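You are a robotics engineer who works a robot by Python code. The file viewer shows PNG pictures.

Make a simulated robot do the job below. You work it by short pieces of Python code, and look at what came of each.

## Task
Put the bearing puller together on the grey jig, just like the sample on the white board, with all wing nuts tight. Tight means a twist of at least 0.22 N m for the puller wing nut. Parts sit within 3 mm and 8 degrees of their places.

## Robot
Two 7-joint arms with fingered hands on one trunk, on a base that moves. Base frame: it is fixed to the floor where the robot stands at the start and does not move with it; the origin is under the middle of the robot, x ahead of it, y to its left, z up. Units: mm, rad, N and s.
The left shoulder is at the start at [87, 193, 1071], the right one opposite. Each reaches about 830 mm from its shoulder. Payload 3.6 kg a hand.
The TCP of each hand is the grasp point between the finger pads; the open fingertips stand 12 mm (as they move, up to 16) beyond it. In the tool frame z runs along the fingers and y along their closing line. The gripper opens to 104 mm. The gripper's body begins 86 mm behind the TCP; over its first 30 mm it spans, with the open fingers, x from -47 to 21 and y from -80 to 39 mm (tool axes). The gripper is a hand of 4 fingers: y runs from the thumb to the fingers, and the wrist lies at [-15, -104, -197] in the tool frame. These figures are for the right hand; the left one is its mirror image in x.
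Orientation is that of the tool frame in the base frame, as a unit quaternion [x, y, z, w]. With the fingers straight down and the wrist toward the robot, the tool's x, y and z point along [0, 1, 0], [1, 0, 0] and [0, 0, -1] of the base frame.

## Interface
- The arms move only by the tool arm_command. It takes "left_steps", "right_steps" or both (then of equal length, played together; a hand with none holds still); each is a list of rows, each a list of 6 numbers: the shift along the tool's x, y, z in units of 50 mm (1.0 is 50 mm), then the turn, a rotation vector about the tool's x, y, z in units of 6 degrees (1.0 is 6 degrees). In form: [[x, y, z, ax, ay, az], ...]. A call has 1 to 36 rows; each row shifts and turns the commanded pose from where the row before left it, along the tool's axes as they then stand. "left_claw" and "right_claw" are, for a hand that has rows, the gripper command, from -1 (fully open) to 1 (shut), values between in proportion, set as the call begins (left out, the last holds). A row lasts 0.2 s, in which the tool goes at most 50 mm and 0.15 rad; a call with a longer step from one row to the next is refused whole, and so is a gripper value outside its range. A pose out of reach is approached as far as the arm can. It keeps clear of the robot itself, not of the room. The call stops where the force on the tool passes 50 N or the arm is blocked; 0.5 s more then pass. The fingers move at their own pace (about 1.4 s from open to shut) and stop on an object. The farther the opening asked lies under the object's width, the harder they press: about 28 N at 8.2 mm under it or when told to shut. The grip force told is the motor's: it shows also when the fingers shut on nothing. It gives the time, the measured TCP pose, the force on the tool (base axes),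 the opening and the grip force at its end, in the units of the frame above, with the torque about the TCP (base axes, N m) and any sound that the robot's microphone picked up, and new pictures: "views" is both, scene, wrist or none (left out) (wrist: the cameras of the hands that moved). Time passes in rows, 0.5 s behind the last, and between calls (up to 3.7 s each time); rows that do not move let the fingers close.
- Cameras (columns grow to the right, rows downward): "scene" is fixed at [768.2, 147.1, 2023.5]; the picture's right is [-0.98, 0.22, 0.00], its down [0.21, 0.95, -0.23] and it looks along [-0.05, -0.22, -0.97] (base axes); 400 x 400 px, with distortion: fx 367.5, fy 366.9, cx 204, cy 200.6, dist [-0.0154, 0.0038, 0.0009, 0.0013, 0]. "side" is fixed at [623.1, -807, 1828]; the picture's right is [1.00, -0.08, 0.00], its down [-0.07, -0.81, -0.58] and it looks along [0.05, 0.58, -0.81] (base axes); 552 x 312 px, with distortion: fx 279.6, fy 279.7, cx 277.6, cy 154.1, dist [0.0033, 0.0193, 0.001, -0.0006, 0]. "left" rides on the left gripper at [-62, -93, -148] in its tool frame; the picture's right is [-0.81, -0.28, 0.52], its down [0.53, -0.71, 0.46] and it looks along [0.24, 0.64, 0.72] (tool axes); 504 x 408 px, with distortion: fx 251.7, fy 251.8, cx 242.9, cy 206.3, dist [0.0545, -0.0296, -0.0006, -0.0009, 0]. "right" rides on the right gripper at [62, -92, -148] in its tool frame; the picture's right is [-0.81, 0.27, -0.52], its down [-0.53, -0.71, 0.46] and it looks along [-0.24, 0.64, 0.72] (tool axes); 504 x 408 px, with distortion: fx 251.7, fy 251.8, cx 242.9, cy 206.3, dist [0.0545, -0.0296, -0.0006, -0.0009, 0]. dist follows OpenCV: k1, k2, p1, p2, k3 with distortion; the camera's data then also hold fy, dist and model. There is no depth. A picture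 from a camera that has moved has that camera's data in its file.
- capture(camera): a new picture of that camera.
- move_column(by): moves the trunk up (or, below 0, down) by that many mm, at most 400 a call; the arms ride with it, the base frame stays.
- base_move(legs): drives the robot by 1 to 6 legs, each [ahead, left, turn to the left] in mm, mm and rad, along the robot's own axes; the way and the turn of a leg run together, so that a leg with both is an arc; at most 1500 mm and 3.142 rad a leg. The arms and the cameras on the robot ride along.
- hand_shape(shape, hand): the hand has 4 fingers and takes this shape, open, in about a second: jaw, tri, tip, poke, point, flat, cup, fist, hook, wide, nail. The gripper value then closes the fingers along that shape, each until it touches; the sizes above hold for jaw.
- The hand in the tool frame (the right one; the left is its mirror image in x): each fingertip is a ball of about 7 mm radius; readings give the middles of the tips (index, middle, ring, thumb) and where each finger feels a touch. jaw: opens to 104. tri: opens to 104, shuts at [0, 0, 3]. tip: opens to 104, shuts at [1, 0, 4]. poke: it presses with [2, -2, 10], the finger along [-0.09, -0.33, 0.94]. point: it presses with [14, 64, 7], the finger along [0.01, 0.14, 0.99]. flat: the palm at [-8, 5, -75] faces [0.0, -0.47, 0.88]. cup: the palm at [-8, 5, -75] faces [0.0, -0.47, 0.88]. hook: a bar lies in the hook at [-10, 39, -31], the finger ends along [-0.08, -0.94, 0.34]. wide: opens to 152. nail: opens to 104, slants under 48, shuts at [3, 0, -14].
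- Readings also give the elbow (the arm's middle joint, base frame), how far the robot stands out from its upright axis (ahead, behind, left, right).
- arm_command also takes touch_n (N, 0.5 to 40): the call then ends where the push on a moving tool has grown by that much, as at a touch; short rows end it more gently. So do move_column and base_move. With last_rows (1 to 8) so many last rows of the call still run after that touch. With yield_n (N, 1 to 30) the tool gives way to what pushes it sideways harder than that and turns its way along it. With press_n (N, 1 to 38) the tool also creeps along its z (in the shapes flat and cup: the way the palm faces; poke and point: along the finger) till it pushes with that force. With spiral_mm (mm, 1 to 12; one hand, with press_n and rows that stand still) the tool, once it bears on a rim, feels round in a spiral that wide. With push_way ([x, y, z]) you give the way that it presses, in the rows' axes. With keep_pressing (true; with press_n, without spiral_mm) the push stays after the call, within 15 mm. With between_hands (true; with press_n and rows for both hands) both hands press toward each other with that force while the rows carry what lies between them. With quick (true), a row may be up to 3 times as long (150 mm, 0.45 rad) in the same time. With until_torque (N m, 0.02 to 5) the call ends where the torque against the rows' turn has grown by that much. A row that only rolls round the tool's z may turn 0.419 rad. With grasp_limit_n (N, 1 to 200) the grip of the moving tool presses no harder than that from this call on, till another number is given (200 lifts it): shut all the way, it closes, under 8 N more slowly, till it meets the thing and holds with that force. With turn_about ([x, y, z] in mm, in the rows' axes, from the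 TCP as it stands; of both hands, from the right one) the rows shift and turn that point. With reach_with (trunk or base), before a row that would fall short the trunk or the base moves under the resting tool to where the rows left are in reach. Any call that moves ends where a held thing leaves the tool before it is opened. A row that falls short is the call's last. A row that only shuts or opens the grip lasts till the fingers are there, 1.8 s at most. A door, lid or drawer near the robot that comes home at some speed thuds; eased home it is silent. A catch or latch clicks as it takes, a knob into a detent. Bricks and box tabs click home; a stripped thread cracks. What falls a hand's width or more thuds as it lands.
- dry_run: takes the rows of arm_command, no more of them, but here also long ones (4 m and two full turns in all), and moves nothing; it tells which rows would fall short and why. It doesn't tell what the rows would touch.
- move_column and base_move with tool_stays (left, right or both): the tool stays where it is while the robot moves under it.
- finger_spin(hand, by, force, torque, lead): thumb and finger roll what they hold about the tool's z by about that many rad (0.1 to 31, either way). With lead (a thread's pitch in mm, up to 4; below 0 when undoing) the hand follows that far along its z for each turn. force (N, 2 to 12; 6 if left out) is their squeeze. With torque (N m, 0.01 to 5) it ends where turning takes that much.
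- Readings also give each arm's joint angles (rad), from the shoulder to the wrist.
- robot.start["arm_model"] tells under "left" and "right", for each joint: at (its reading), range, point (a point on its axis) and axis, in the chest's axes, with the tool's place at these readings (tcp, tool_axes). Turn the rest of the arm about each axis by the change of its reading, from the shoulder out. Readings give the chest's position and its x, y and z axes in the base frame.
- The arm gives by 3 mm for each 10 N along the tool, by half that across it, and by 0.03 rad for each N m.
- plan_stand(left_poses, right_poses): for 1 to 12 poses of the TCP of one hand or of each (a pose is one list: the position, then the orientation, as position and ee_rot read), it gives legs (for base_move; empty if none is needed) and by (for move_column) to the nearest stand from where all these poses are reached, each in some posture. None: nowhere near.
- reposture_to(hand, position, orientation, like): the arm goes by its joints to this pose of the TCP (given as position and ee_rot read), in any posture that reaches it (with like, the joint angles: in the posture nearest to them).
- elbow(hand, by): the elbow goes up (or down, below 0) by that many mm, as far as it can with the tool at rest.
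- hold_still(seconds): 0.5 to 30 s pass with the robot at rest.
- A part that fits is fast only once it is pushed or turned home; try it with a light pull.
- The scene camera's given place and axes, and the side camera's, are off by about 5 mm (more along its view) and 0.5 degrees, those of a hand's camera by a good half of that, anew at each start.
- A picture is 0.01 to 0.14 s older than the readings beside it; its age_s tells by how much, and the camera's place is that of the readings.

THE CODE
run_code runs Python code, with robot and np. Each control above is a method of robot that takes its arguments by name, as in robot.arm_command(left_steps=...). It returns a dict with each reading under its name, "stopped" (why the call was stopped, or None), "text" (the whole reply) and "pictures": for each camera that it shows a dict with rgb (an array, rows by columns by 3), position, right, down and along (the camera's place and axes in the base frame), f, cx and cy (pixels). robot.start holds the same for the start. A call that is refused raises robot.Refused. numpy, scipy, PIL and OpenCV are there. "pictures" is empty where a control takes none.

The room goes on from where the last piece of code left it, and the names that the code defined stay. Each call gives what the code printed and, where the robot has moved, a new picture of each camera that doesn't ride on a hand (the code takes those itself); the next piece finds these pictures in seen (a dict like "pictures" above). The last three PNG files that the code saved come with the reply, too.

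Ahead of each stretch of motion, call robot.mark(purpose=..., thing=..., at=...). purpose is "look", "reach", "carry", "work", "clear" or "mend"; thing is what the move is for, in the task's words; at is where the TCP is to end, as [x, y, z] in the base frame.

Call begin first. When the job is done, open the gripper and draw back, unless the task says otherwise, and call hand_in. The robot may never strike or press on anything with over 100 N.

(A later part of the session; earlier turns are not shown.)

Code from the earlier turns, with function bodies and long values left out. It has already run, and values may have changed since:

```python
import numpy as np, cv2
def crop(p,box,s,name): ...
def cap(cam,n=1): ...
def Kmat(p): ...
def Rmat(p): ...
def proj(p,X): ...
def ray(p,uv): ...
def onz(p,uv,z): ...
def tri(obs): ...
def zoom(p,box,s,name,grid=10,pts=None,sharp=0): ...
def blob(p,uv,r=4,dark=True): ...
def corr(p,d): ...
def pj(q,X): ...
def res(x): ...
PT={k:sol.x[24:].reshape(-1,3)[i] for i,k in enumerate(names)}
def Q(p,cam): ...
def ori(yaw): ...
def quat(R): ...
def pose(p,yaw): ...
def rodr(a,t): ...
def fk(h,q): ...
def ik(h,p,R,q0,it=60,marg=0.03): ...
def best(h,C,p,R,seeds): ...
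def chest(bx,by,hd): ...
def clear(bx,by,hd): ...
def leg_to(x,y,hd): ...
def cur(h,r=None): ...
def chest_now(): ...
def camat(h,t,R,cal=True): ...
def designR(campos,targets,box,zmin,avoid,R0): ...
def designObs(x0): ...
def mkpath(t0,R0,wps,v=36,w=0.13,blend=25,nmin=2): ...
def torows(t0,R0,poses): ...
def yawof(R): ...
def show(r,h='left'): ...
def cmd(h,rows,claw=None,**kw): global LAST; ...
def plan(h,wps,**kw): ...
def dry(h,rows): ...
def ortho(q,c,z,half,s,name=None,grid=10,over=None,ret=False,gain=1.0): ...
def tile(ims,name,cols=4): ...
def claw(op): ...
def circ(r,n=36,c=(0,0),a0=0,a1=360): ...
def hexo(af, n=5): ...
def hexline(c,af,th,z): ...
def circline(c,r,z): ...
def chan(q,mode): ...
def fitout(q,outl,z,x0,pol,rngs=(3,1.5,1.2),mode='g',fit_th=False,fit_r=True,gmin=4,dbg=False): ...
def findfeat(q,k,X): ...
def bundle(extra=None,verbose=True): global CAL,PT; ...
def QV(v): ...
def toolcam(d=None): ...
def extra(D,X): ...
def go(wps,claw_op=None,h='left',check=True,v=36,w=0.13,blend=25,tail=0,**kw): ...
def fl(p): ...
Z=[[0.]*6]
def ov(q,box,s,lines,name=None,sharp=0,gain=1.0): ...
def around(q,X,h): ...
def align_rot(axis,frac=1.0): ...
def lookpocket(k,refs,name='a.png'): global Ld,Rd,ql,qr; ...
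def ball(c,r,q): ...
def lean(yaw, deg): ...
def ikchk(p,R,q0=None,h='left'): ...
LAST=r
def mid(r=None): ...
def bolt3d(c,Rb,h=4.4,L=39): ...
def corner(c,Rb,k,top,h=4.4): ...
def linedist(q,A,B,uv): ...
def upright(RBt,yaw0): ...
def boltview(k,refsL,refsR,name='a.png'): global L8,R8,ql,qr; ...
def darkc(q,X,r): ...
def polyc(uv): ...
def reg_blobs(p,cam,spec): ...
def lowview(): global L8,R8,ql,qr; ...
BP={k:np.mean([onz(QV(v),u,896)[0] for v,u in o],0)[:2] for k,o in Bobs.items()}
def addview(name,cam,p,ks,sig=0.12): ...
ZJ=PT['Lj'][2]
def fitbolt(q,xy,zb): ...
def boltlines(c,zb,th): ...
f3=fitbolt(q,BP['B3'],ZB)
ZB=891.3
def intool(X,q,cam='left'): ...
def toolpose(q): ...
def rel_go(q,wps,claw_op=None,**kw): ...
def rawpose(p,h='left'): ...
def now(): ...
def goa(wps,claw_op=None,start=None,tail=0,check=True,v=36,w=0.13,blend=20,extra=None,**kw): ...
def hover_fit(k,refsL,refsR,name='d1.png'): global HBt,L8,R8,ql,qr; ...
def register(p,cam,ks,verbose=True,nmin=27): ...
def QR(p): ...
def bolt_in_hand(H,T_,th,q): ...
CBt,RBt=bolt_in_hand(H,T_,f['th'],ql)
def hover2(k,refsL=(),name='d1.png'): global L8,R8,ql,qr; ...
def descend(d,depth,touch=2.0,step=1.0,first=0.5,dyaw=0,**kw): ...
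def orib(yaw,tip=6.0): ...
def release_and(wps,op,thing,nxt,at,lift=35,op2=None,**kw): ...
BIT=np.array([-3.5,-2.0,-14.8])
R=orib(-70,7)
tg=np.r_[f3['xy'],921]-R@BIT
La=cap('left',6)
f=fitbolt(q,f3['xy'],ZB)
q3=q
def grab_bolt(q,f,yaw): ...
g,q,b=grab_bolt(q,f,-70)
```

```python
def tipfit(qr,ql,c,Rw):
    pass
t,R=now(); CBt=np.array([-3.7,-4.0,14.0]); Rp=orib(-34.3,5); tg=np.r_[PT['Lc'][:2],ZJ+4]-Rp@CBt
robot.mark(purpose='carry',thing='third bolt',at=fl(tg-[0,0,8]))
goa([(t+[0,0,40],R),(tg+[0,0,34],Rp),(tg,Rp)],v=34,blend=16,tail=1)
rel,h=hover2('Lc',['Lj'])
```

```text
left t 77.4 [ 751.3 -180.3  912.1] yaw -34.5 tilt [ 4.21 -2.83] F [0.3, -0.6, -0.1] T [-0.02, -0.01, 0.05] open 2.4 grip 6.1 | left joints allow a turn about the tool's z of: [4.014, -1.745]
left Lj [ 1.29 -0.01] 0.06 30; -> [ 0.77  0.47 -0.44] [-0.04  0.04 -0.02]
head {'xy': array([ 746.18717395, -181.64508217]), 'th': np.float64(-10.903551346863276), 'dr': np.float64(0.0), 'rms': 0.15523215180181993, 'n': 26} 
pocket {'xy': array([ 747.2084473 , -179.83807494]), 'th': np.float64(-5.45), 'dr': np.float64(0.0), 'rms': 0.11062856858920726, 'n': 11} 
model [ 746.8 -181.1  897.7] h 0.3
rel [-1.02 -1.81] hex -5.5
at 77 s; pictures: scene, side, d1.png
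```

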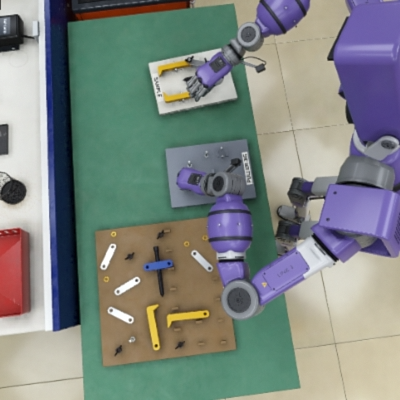

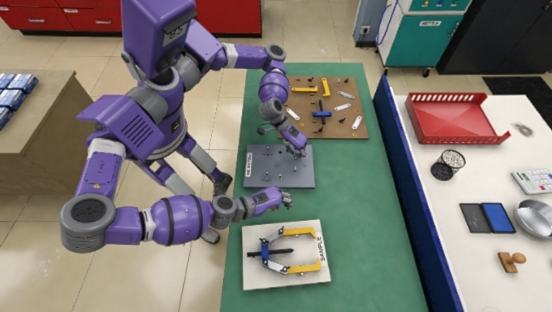

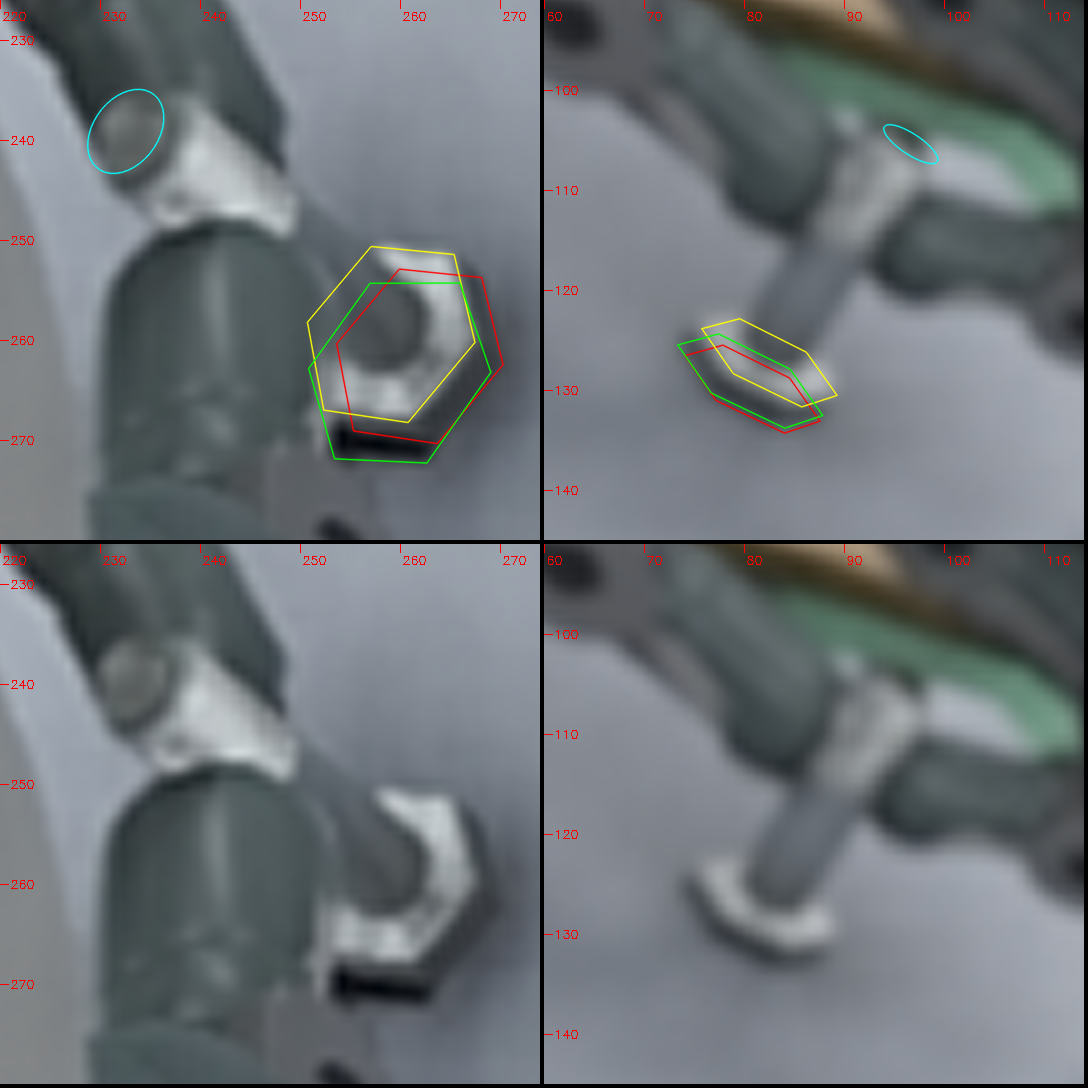

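```python
def insert(d,dyaw,pivot,up,depth,touch=2.0,step=1.0,nalign=2):
    t,R=now(); Rn=rodr([0,0,1],np.radians(dyaw))@R; p=t+R@pivot+np.r_[d[:2],0]-Rn@pivot
    poses=[]
    for i in range(nalign):
        s=(i+1)/nalign; Ri=rodr([0,0,1],np.radians(dyaw*s))@R; poses.append((t+R@pivot+np.r_[d[:2],0]*s-Ri@pivot+[0,0,up],Ri))
    poses+=[(p-[0,0,k],Rn) for k in np.r_[np.arange(-up+step*0.7,depth,step),depth]]
    r=cmd('left',torows(t,R,poses),touch_n=touch); t2,_=now(); print('moved',(t2-t).round(1),r['left_fingertips']); return t2-t
insert([1.0,1.8],5,CBt,1.2,6.0)
rel,h=hover2('Lc',['Lj'])
```

```text
left t 79.8 [ 751.2 -176.2  907.5] yaw -29.1 tilt [ 4.48 -2.42] F [0.1, -0.4, 0.1] T [-0.03, -0.01, 0.04] open 2.5 grip 6.2 | left joints allow a turn about the tool's z of: [4.189, -1.571]
moved [-0.3  3.3 -4.5] [[-3.6, 6.3, -14.2], [9.0, -3.1, -59.9], [25.2, -4.5, -66.0], [-2.3, -11.6, -16.4]]
left Lj [-0.48  0.3 ] 0.09 30; -> [-0.11 -0.38  0.24] [ 0.03 -0.01 -0.  ]
head {'xy': array([ 747.7090778 , -179.64826993]), 'th': np.float64(-4.869391535183423), 'dr': np.float64(0.0), 'rms': 0.15701687517828786, 'n': 24} 
pocket {'xy': array([ 746.82138024, -179.91233279]), 'th': np.float64(-5.45), 'dr': np.float64(0.0), 'rms': 0.18393230145870604, 'n': 16} 
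model [ 748.1 -178.5  893.8] h -3.6
rel [0.89 0.26] hex 0.6
at 80 s; pictures: scene, side, d1.png
```

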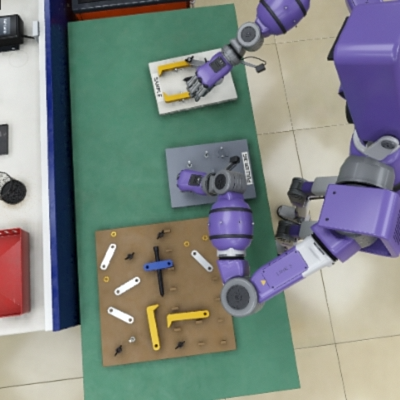

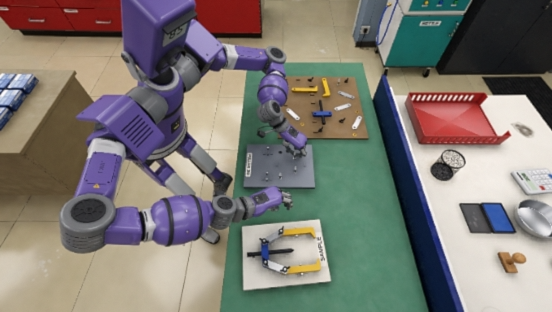

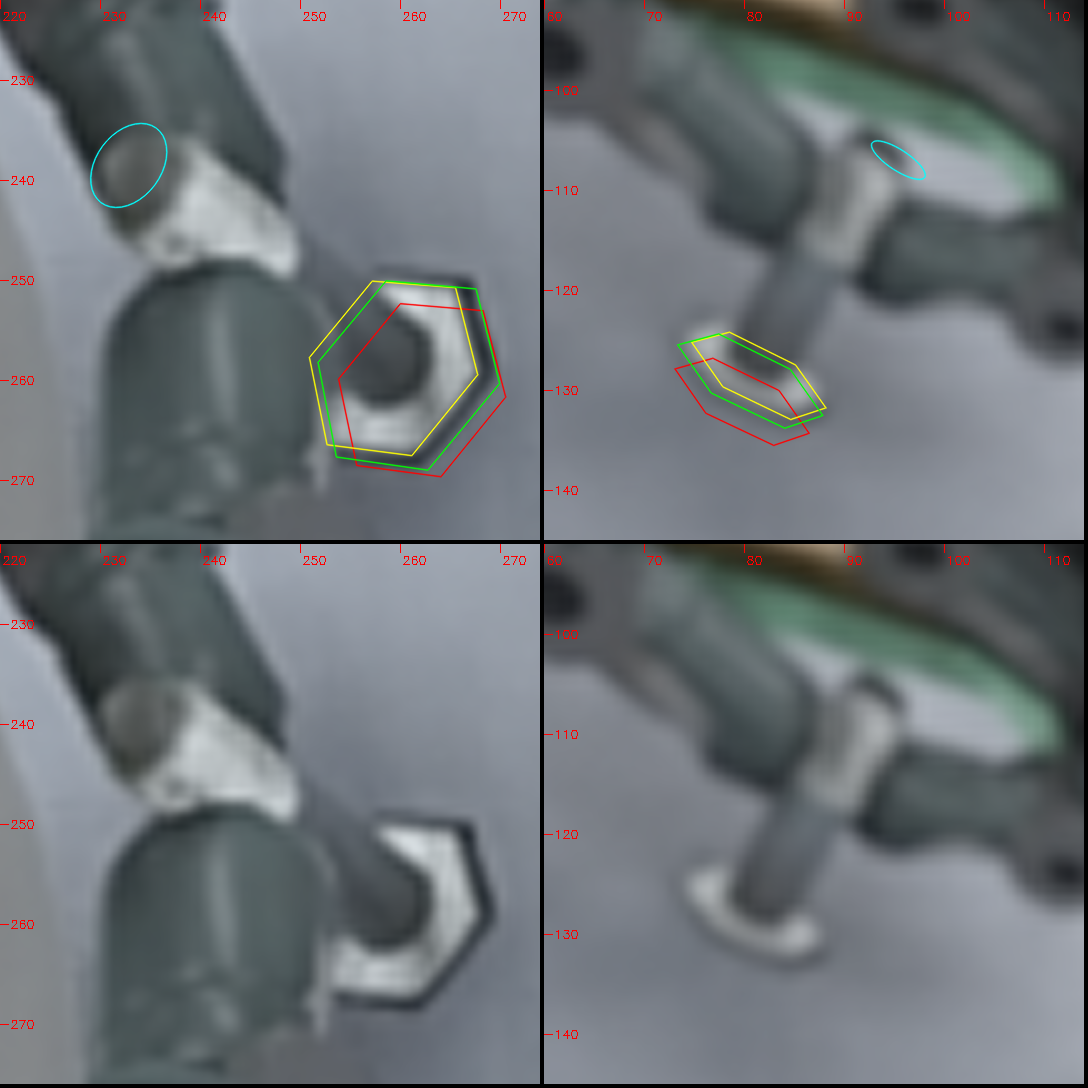

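```python
f4=fitbolt(q3,BP['B4'],ZB)
R=orib(-10,6); tg=np.r_[BP['B4'],921]-R@BIT
release_and([(tg+[0,0,58],R),(tg+[0,0,27],R)],21,'third bolt','fourth bolt',tg,lift=45,blend=16,tail=1)
La=cap('left',6); La4=La; q=Q(La,'left'); f=fitbolt(q,BP['B4'],ZB); print(LAST['left_fingertips'],LAST['left_joint angles'],LAST['left_elbow'])
ov(q,(215,215,305,305),7,boltlines(f['xy'],ZB,f['th']),'d2.png'); zoom(La,(0,0,504,408),2,'d1.png',grid=50)
```

```text
head [1014.42  238.55] hex 12.3 rms 0.09 22 [np.float64(12.3), np.float64(12.3), np.float64(12.4), np.float64(37.3)] tip None
left t 81.3 [ 751.2 -176.2  907.5] yaw -29.1 tilt [ 4.48 -2.42] F [-0.6, 0.1, -0.3] T [0.01, 0.01, -0.04] open 21.0 grip 0.0 | left joints allow a turn about the tool's z of: [4.189, -1.571]
left t 85.3 [1022.   242.2  934.6] yaw -10.3 tilt [ 6.03 -0.78] F [-0.2, -0.1, 0.2] T [0.01, -0.06, -0.01] open 21.0 grip 0.0 | left joints allow a turn about the tool's z of: [0.0, 0.0]
head [1015.98  239.35] hex 6.9 rms 0.07 24 [np.float64(6.8), np.float64(6.9), np.float64(6.9), np.float64(6.5)] tip [1016.42  239.28]
[[-2.9, 18.0, -13.7], [8.5, -3.8, -47.4], [25.4, -7.7, -54.8], [-2.6, -18.8, -15.0]] [1.25, 1.478, -1.04, 1.178, 1.522, -0.6, 0.096] [622.0, 315.0, 1182.3]
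at 85 s; pictures: scene, side, d2.png, d1.png
```

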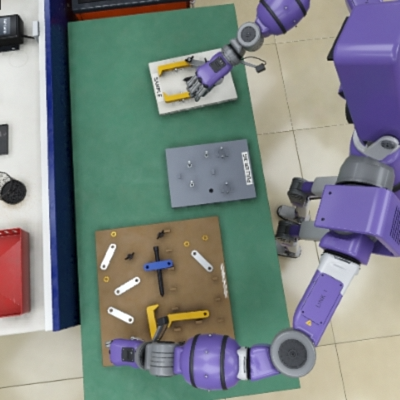

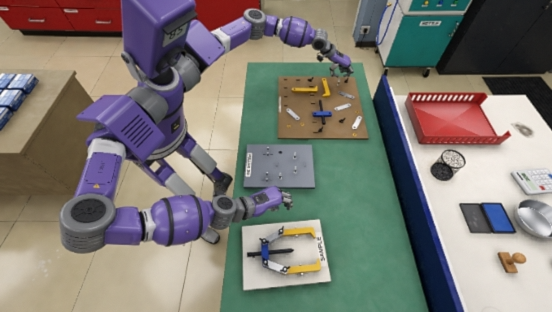

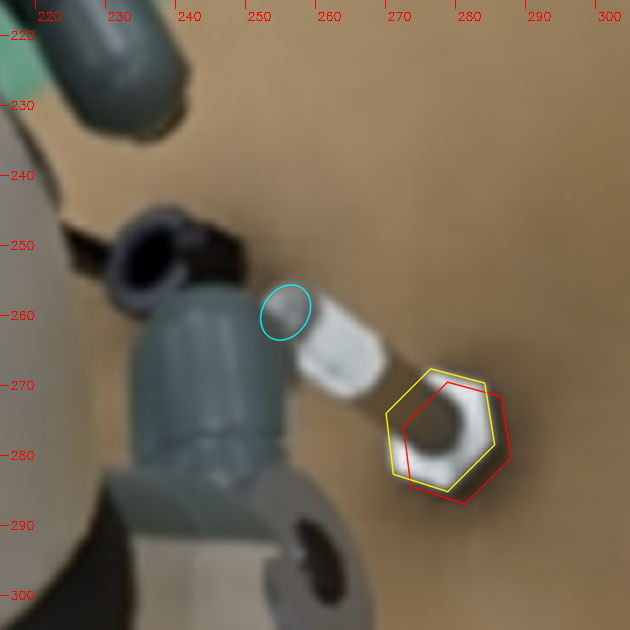

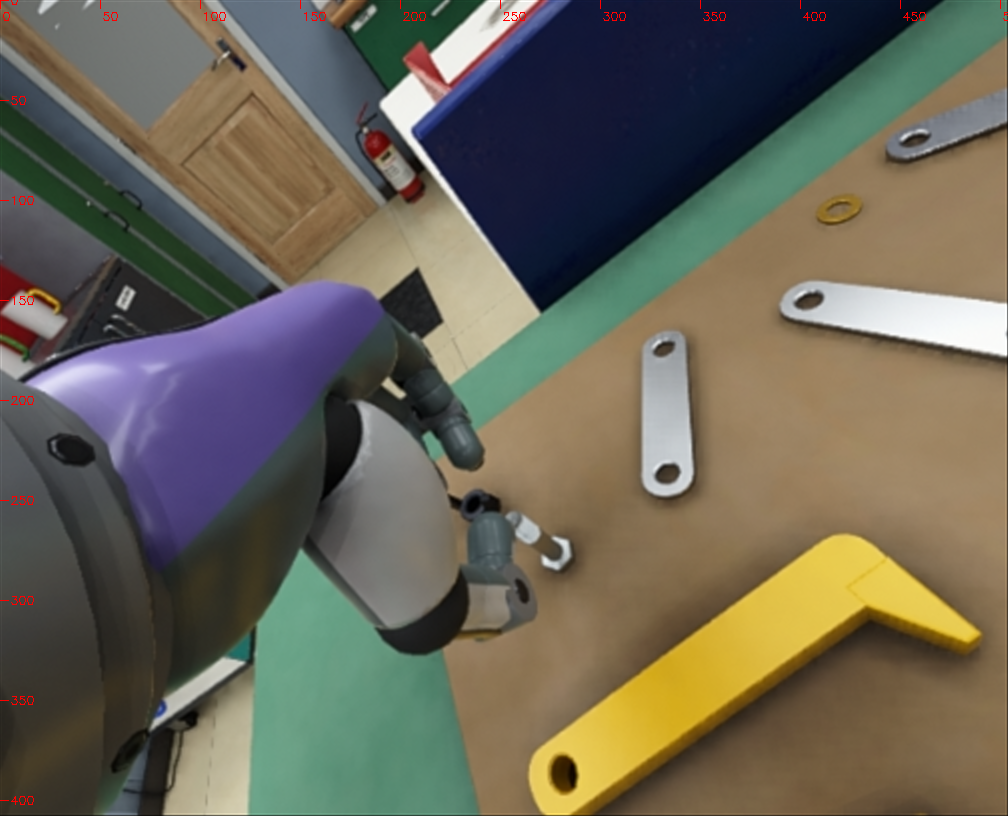

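```python
def grab_bolt(q,f,yaw):
    R=orib(yaw,6); tg=np.r_[f['xy'],921]-R@BIT
    goa([(tg,R)],start=toolpose(q),v=10,tail=1)
    La=cap('left',4); q=Q(La,'left'); g=fitbolt(q,f['xy'],ZB); b=intool([*g['xy'],921],q); print('bolt in tool',b.round(1),'mid',mid())
    if abs(b[0]-BIT[0])<1.2 and abs(b[1]-BIT[1])<1.8:
        r=cmd('left',Z*2,claw=1,grasp_limit_n=6); print(r['left_fingertips'])
    else: print('NOT SHUT')
    Lb=cap('left',4); qb=Q(Lb,'left')
    tile([ov(q,(215,215,285,285),8,boltlines(g['xy'],ZB,g['th']),gain=1.3),ov(qb,(215,215,285,285),8,boltlines(g['xy'],ZB,g['th']),gain=1.3)],'d1.png'); return g,q,b
q4=q; g,q,b=grab_bolt(q,f,-10)
```

```text
left t 86.8 [1017.5  240.1  905.4] yaw -9.8 tilt [ 5.82 -1.23] F [-0.4, 0.4, 0.5] T [-0.01, -0.01, -0.02] open 21.0 grip 0.0 | left joints allow a turn about the tool's z of: [0.0, 0.0]
head [1016.05  239.97] hex 9.7 rms 0.11 16 [np.float64(9.2), np.float64(9.3), np.float64(9.7), np.float64(8.9)] tip [1016.28  239.96]
bolt in tool [ -1.4  -0.8 -14. ] mid [ -2.75  -0.4  -14.35]
NOT SHUT
at 87 s; pictures: scene, side, d1.png
```

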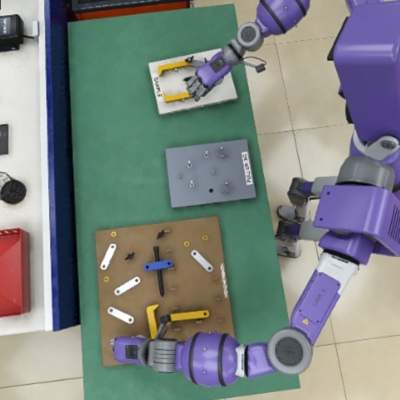

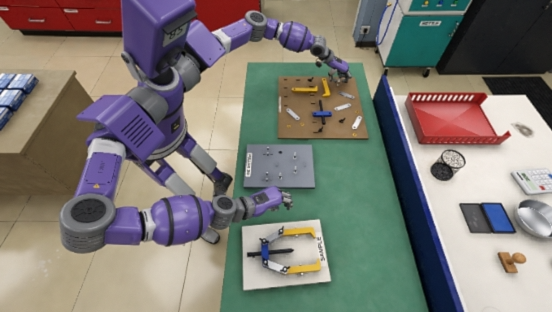

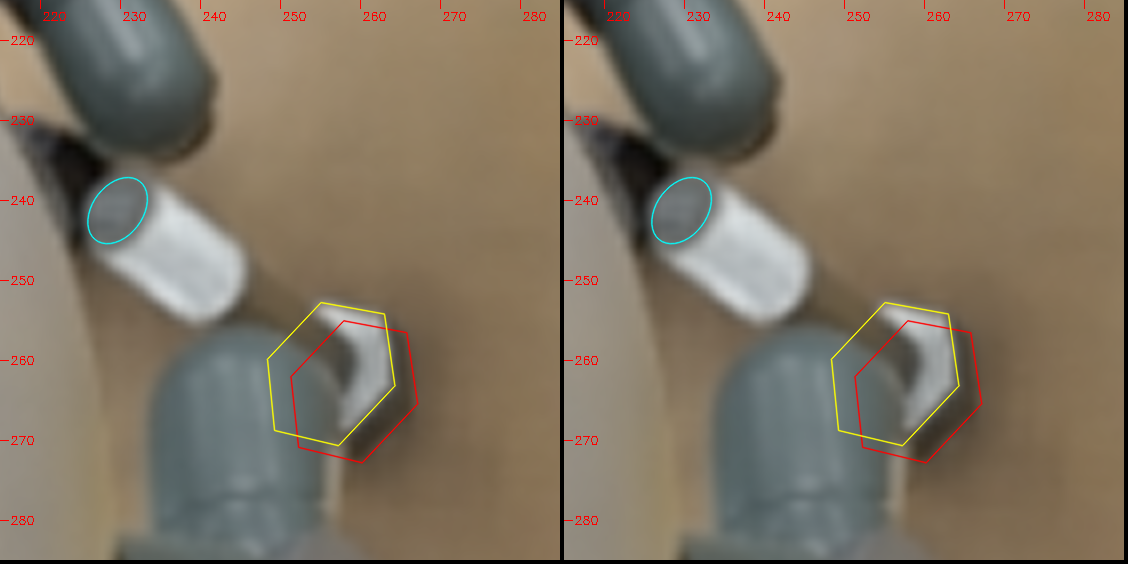

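```python
r=cmd('left',[[1.2/50,0.4/50,0,0,0,0],[1.0/50,0.3/50,0,0,0,0]])
La=cap('left',4); q=Q(La,'left'); g=fitbolt(q,g['xy'],ZB); b=intool([*g['xy'],921],q); print('bolt in tool',b.round(1),'mid',mid())
if abs(b[0]+3.4)<1.2:
    r=cmd('left',Z*2,claw=1,grasp_limit_n=6); print(r['left_fingertips'])
Lb=cap('left',4); qb=Q(Lb,'left')
tile([ov(q,(215,215,285,285),8,boltlines(g['xy'],ZB,g['th']),gain=1.3),ov(qb,(215,215,285,285),8,boltlines(g['xy'],ZB,g['th']),gain=1.3)],'d2.png')
```

```text
left t 87.3 [1018.1  242.5  906.6] yaw -9.8 tilt [ 6.07 -1.17] F [0.5, 1.0, 0.1] T [0.02, -0.01, -0.02] open 21.0 grip 0.0 | left joints allow a turn about the tool's z of: [0.0, 0.0]
head [1015.95  239.71] hex 8.8 rms 0.09 18 [np.float64(8.8), np.float64(8.8), np.float64(8.8), np.float64(8.8)] tip [1016.91  239.76]
bolt in tool [ -3.1  -0.4 -12.1] mid [ -2.75  -0.4  -14.35]
left t 89.2 [1018.1  242.4  906.3] yaw -9.8 tilt [ 6.07 -1.17] F [-0.2, 0.0, -0.9] T [-0.04, -0.03, 0.03] open 3.5 grip 5.8 | left joints allow a turn about the tool's z of: [0.0, 0.0]
[[-3.8, 5.6, -14.1], [8.3, -4.4, -54.4], [25.0, -7.0, -62.1], [-2.5, -11.8, -16.0]]
at 89 s; pictures: scene, side, d2.png
```

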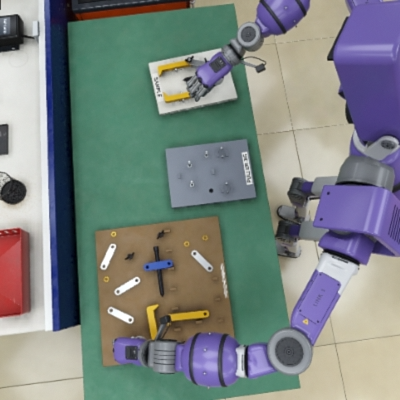

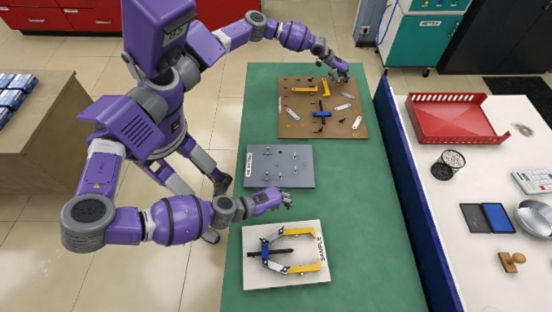

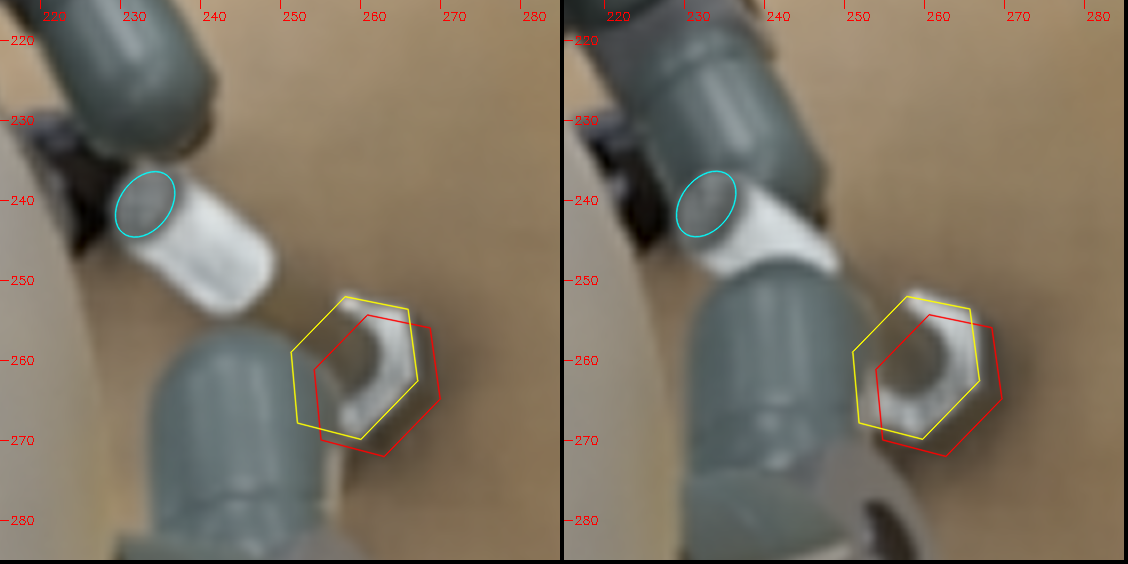

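```python
t,R=now(); CBt=np.array([-3.3,-3.5,16.5]); Rp=orib(-83,6); tg=np.r_[PT['Lj'][:2],ZJ+7]-Rp@CBt
robot.mark(purpose='carry',thing='fourth bolt',at=fl(tg-[0,0,11]))
goa([(t+[0,0,42],R),(tg+[0,0,36],Rp),(tg,Rp)],v=34,blend=16,tail=1)
rel,h=hover2('Lj',[]); zoom(L8,(0,0,504,408),2,'d2.png',grid=50)
```

```text
left t 93.6 [ 693.9 -149.3  919.7] yaw -83.0 tilt [ 0.7 -5.8] F [1.0, -0.1, -0.8] T [-0.01, 0.01, -0.02] open 3.3 grip 6.1 | left joints allow a turn about the tool's z of: [3.491, -2.269]
head {'xy': array([ 691.4464486 , -147.40665246]), 'th': np.float64(-12.061661162957131), 'dr': np.float64(0.0), 'rms': 0.1162454286579908, 'n': 22} 
pocket {'xy': array([ 692.62689564, -148.69447464]), 'th': np.float64(-5.45), 'dr': np.float64(0.0), 'rms': 0.14618467388265657, 'n': 18} 
model [ 691.5 -148.2  904.9] h 7.5
rel [-1.18  1.29] hex -6.6
at 94 s; pictures: scene, side, d1.png, d2.png
```

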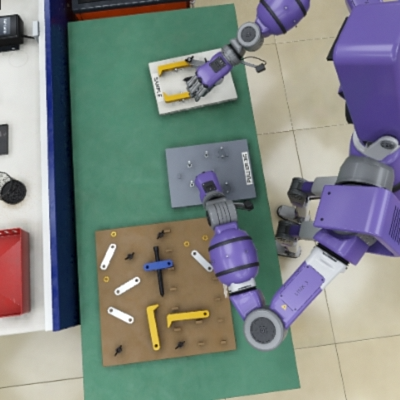

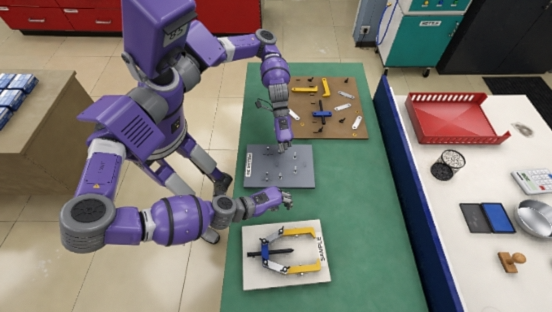

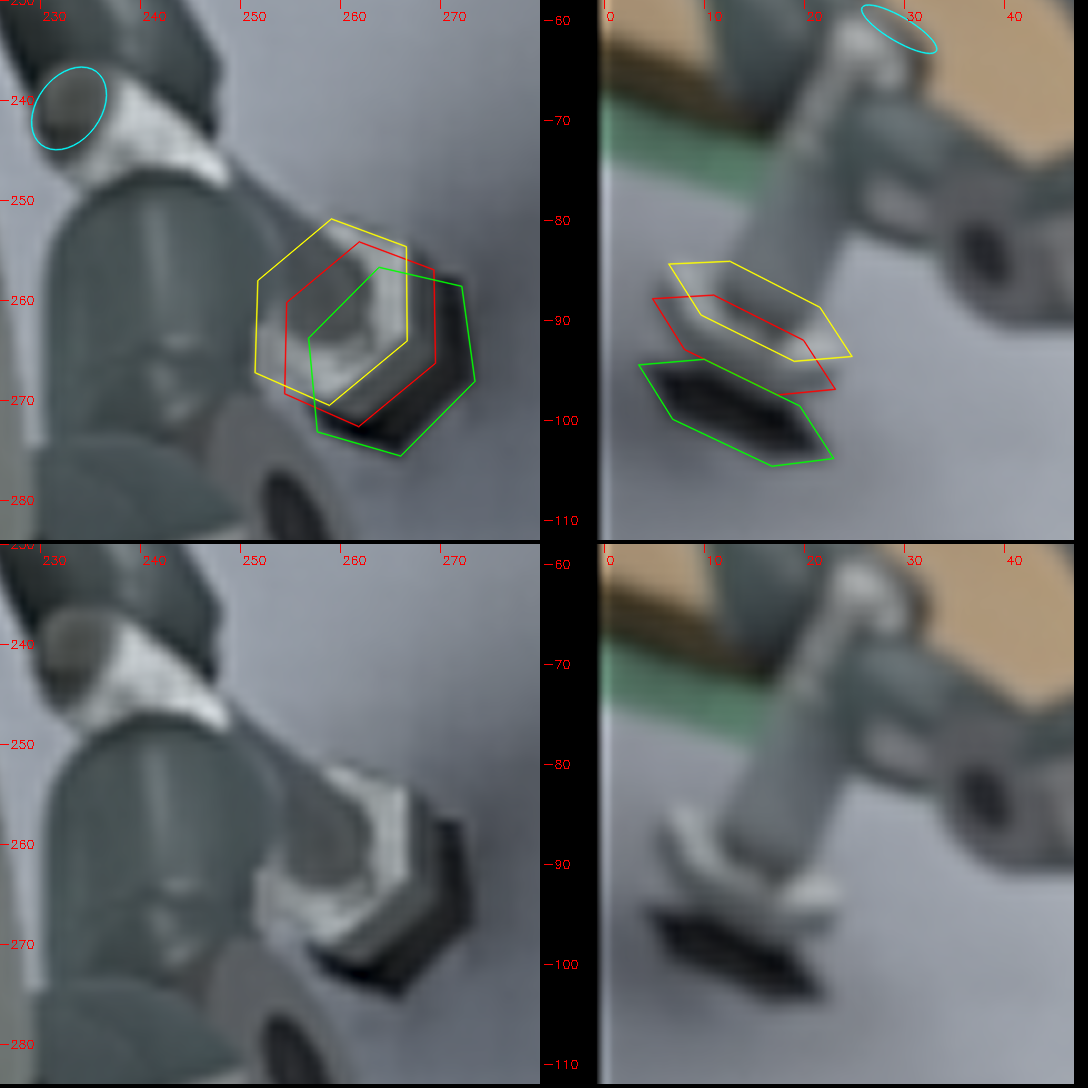

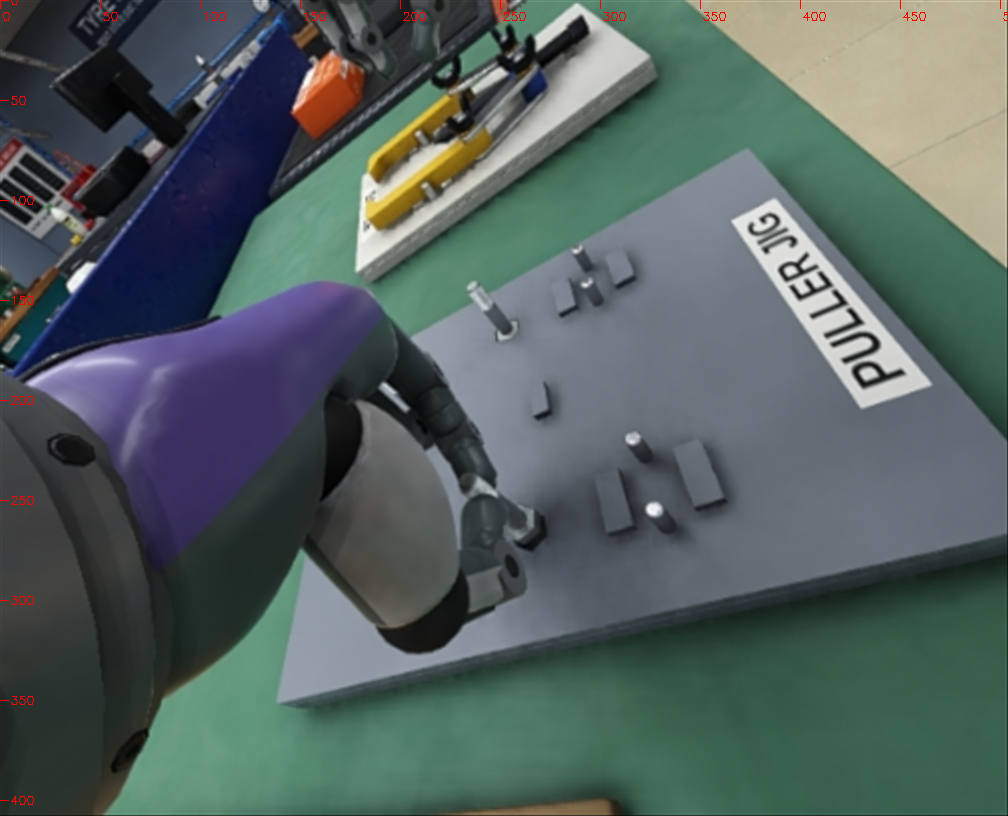

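```python
insert([0.7,-0.8],6,CBt,-2.0,12.0)
rel,h=hover2('Lj',[])
```

```text
left t 95.9 [ 695.9 -148.4  912.4] yaw -77.2 tilt [ 1.22 -5.73] F [0.1, 0.5, 0.6] T [-0.01, 0.02, -0.03] open 3.3 grip 5.3 | left joints allow a turn about the tool's z of: [3.665, -1.396] / stopped in row 9 (left hand): the force on the tool changed by as much as was asked; the commanded pose now lies on the row's line, as far along as the tool got
moved [ 2.   1.4 -8.2] [[-3.8, 5.6, -14.1], [7.9, -1.9, -59.3], [26.1, -4.6, -66.5], [-2.6, -11.1, -16.0]]
head {'xy': array([ 693.44313205, -146.25693991]), 'th': np.float64(-5.713671134583374), 'dr': np.float64(0.0), 'rms': 0.11518813439391777, 'n': 26} 
pocket {'xy': array([ 692.3729551 , -148.31310415]), 'th': np.float64(-5.45), 'dr': np.float64(0.0), 'rms': 0.21827698318471309, 'n': 16} 
model [ 693.3 -147.2  896.7] h -0.8
rel [1.07 2.06] hex -0.3
at 96 s; pictures: scene, side, d1.png
```

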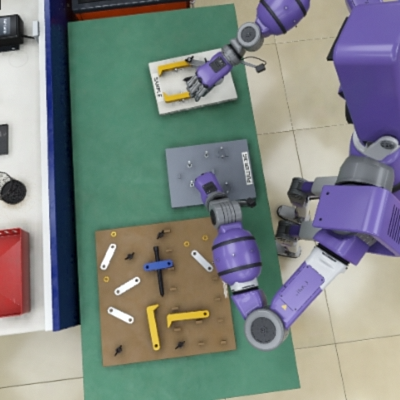

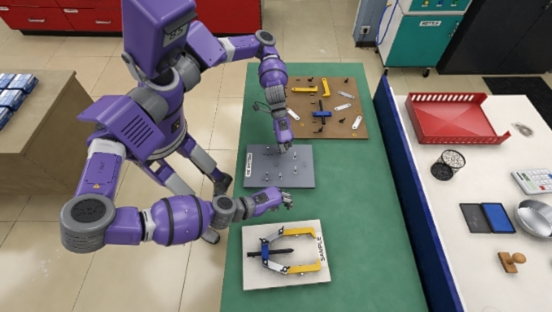

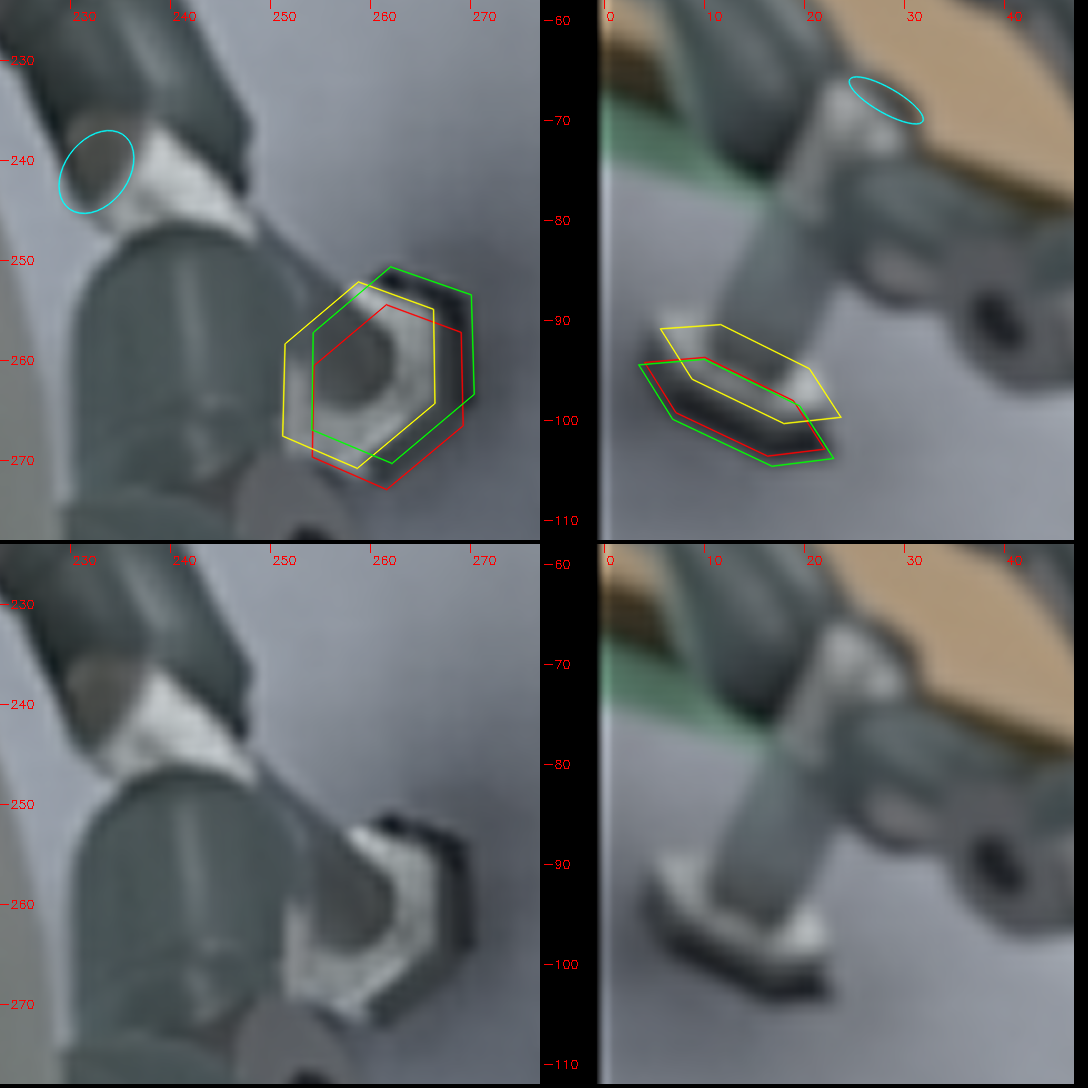

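```python
insert([-0.7,-2.4],0,CBt,1.0,6.0)
rel,h=hover2('Lj',[])
```

```text
left t 97.7 [ 696.6 -150.8  912.7] yaw -77.2 tilt [ 1.22 -5.73] F [-0.8, 0.8, 0.6] T [0.04, 0.01, 0.01] open 3.1 grip 5.9 | left joints allow a turn about the tool's z of: [3.491, -1.396] / stopped in row 6 (left hand): the force on the tool changed by as much as was asked; the commanded pose now lies on the row's line, as far along as the tool got
moved [ 0.2 -2.1  0.5] [[-5.1, 6.0, -13.7], [7.9, -1.9, -59.3], [26.1, -4.6, -66.5], [-2.6, -11.1, -16.0]]
head {'xy': array([ 693.19121613, -148.26126746]), 'th': np.float64(-8.882948398001353), 'dr': np.float64(0.0), 'rms': 0.10029192168973035, 'n': 26} 
pocket {'xy': array([ 693.33841694, -147.53049894]), 'th': np.float64(-5.45), 'dr': np.float64(0.0), 'rms': 0.12232956905064762, 'n': 14} 
model [ 693.6 -149.3  897.2] h -0.3
rel [-0.15 -0.73] hex -3.4
at 98 s; pictures: scene, side, d1.png
```

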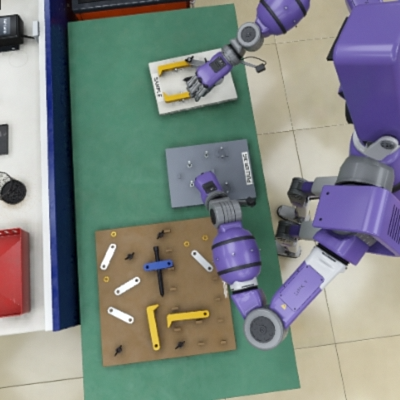

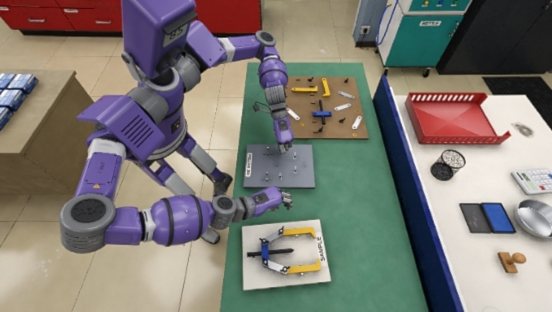

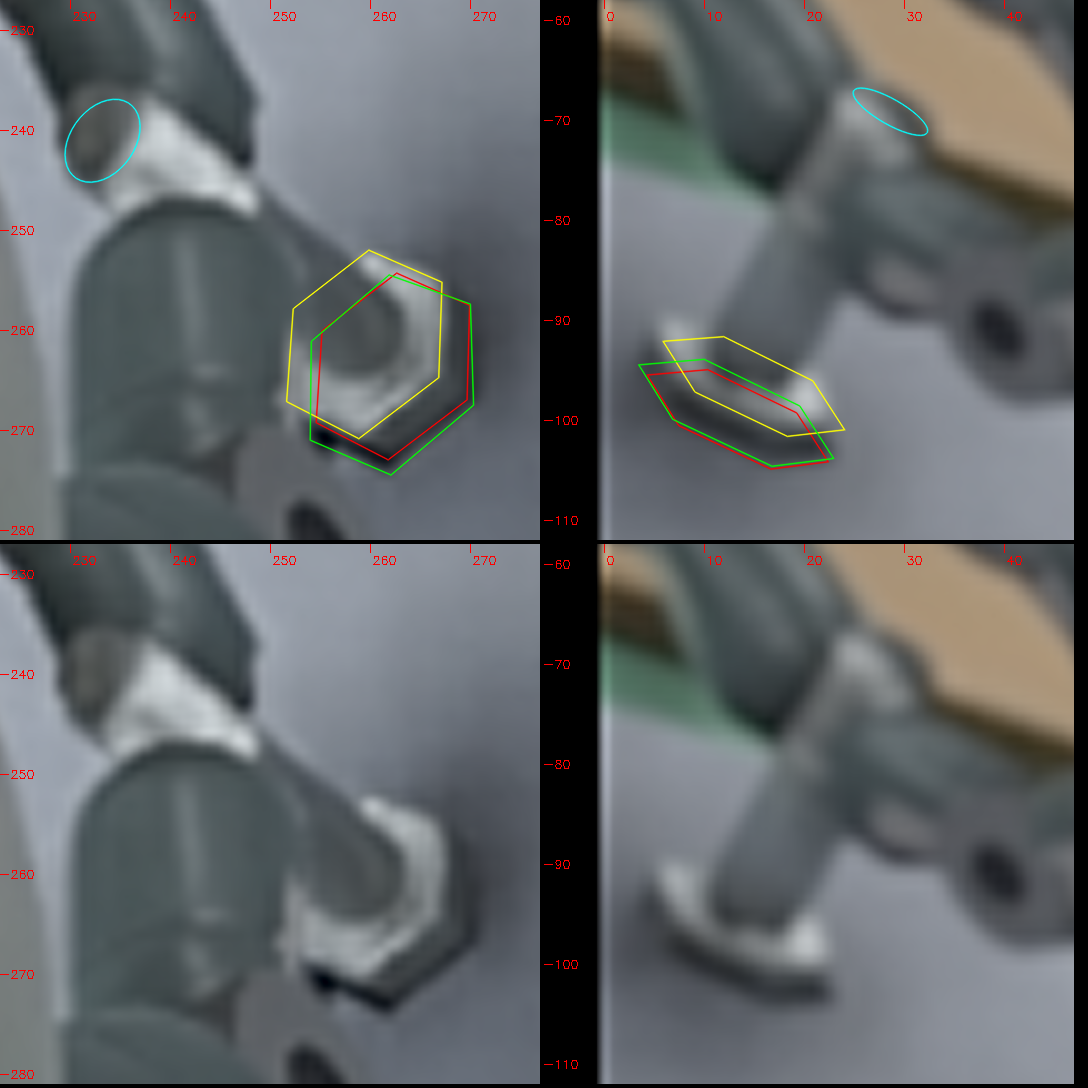

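```python
def slide_press(d,dyaw,pivot,F=1.5,n=4,rest=4):
    t,R=now(); poses=[]
    for i in range(n):
        s=(i+1)/n; Ri=rodr([0,0,1],np.radians(dyaw*s))@R; poses.append((t+R@pivot+np.r_[d[:2],0]*s-Ri@pivot,Ri))
    r=cmd('left',torows(t,R,poses)+Z*rest,press_n=F,push_way=[float(x) for x in R.T@[0,0,-1.]]); t2,_=now(); print('moved',(t2-t).round(1),r['left_fingertips'],r.get('left_mean force')); return t2-t
robot.mark(purpose='work',thing='fourth bolt',at=fl(now()[0]-[0,0,4]))
slide_press([0.15,0.9],3.5,CBt)
rel,h=hover2('Lj',[])
```

```text
left t 99.5 [ 695.3 -150.   912.4] yaw -73.6 tilt [ 1.52 -5.79] F [-0.7, -0.2, 0.5] T [-0.02, 0.01, 0.02] open 3.0 grip 3.1 | left joints allow a turn about the tool's z of: [3.665, -2.094]
moved [-2.1  0.8  0.4] [[-4.3, 5.6, -13.0], [7.3, -2.1, -54.1], [25.1, -4.6, -62.1], [-1.0, -11.6, -16.0]] [0.35, -0.02, 1.14]
head {'xy': array([ 690.74855319, -147.53574969]), 'th': np.float64(-4.639115684822582), 'dr': np.float64(0.0), 'rms': 0.16264230755071218, 'n': 25} 
pocket {'xy': array([ 691.72178366, -147.39230075]), 'th': np.float64(-5.45), 'dr': np.float64(0.0), 'rms': 0.05282578114307654, 'n': 14} 
model [ 691.4 -148.7  897.6] h 0.2
rel [-0.97 -0.14] hex 0.8
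at 100 s; pictures: scene, side, d1.png
```

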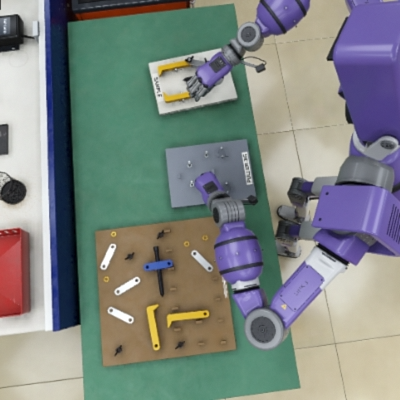

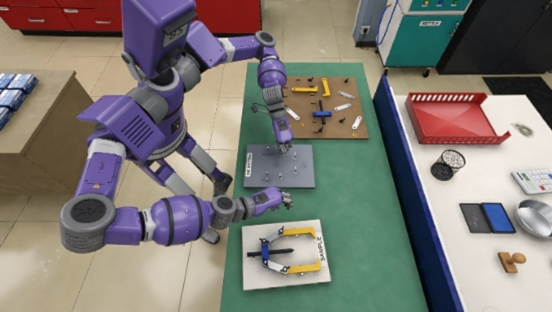

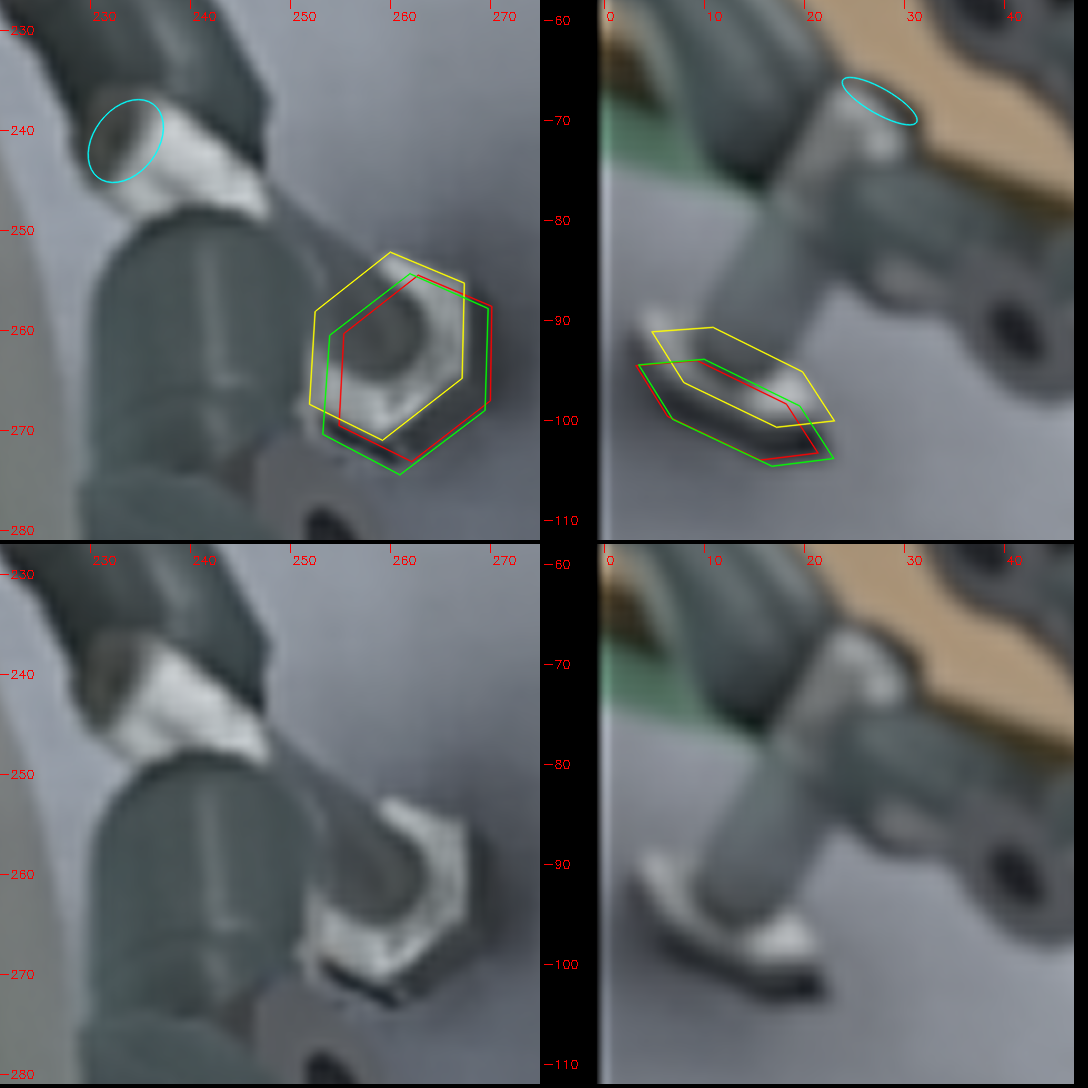

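```python
slide_press([1.3,0.2],0,CBt,F=1.5,n=4,rest=4)
rel,h=hover2('Lj',[])
```

```text
left t 101.3 [ 696.  -150.1  913.1] yaw -73.6 tilt [ 1.52 -5.79] F [0.5, -0.5, 0.9] T [-0.01, -0.02, -0.03] open 2.6 grip 2.8 | left joints allow a turn about the tool's z of: [3.665, -1.396]
moved [ 1.   0.6 -0.3] [[-4.3, 5.6, -13.0], [8.7, -2.3, -54.0], [25.7, -4.9, -60.5], [-2.8, -11.9, -15.6]] [-0.01, -0.3, 1.26]
head {'xy': array([ 690.6268662 , -146.79690178]), 'th': np.float64(-4.259355431676641), 'dr': np.float64(0.0), 'rms': 0.07077680776962843, 'n': 23} 
pocket {'xy': array([ 691.29762461, -146.72743559]), 'th': np.float64(-5.45), 'dr': np.float64(0.0), 'rms': 0.16427281139449545, 'n': 11} 
model [ 692.5 -148.1  897.3] h -0.2
rel [-0.67 -0.07] hex 1.2
at 101 s; pictures: scene, side, d1.png
```

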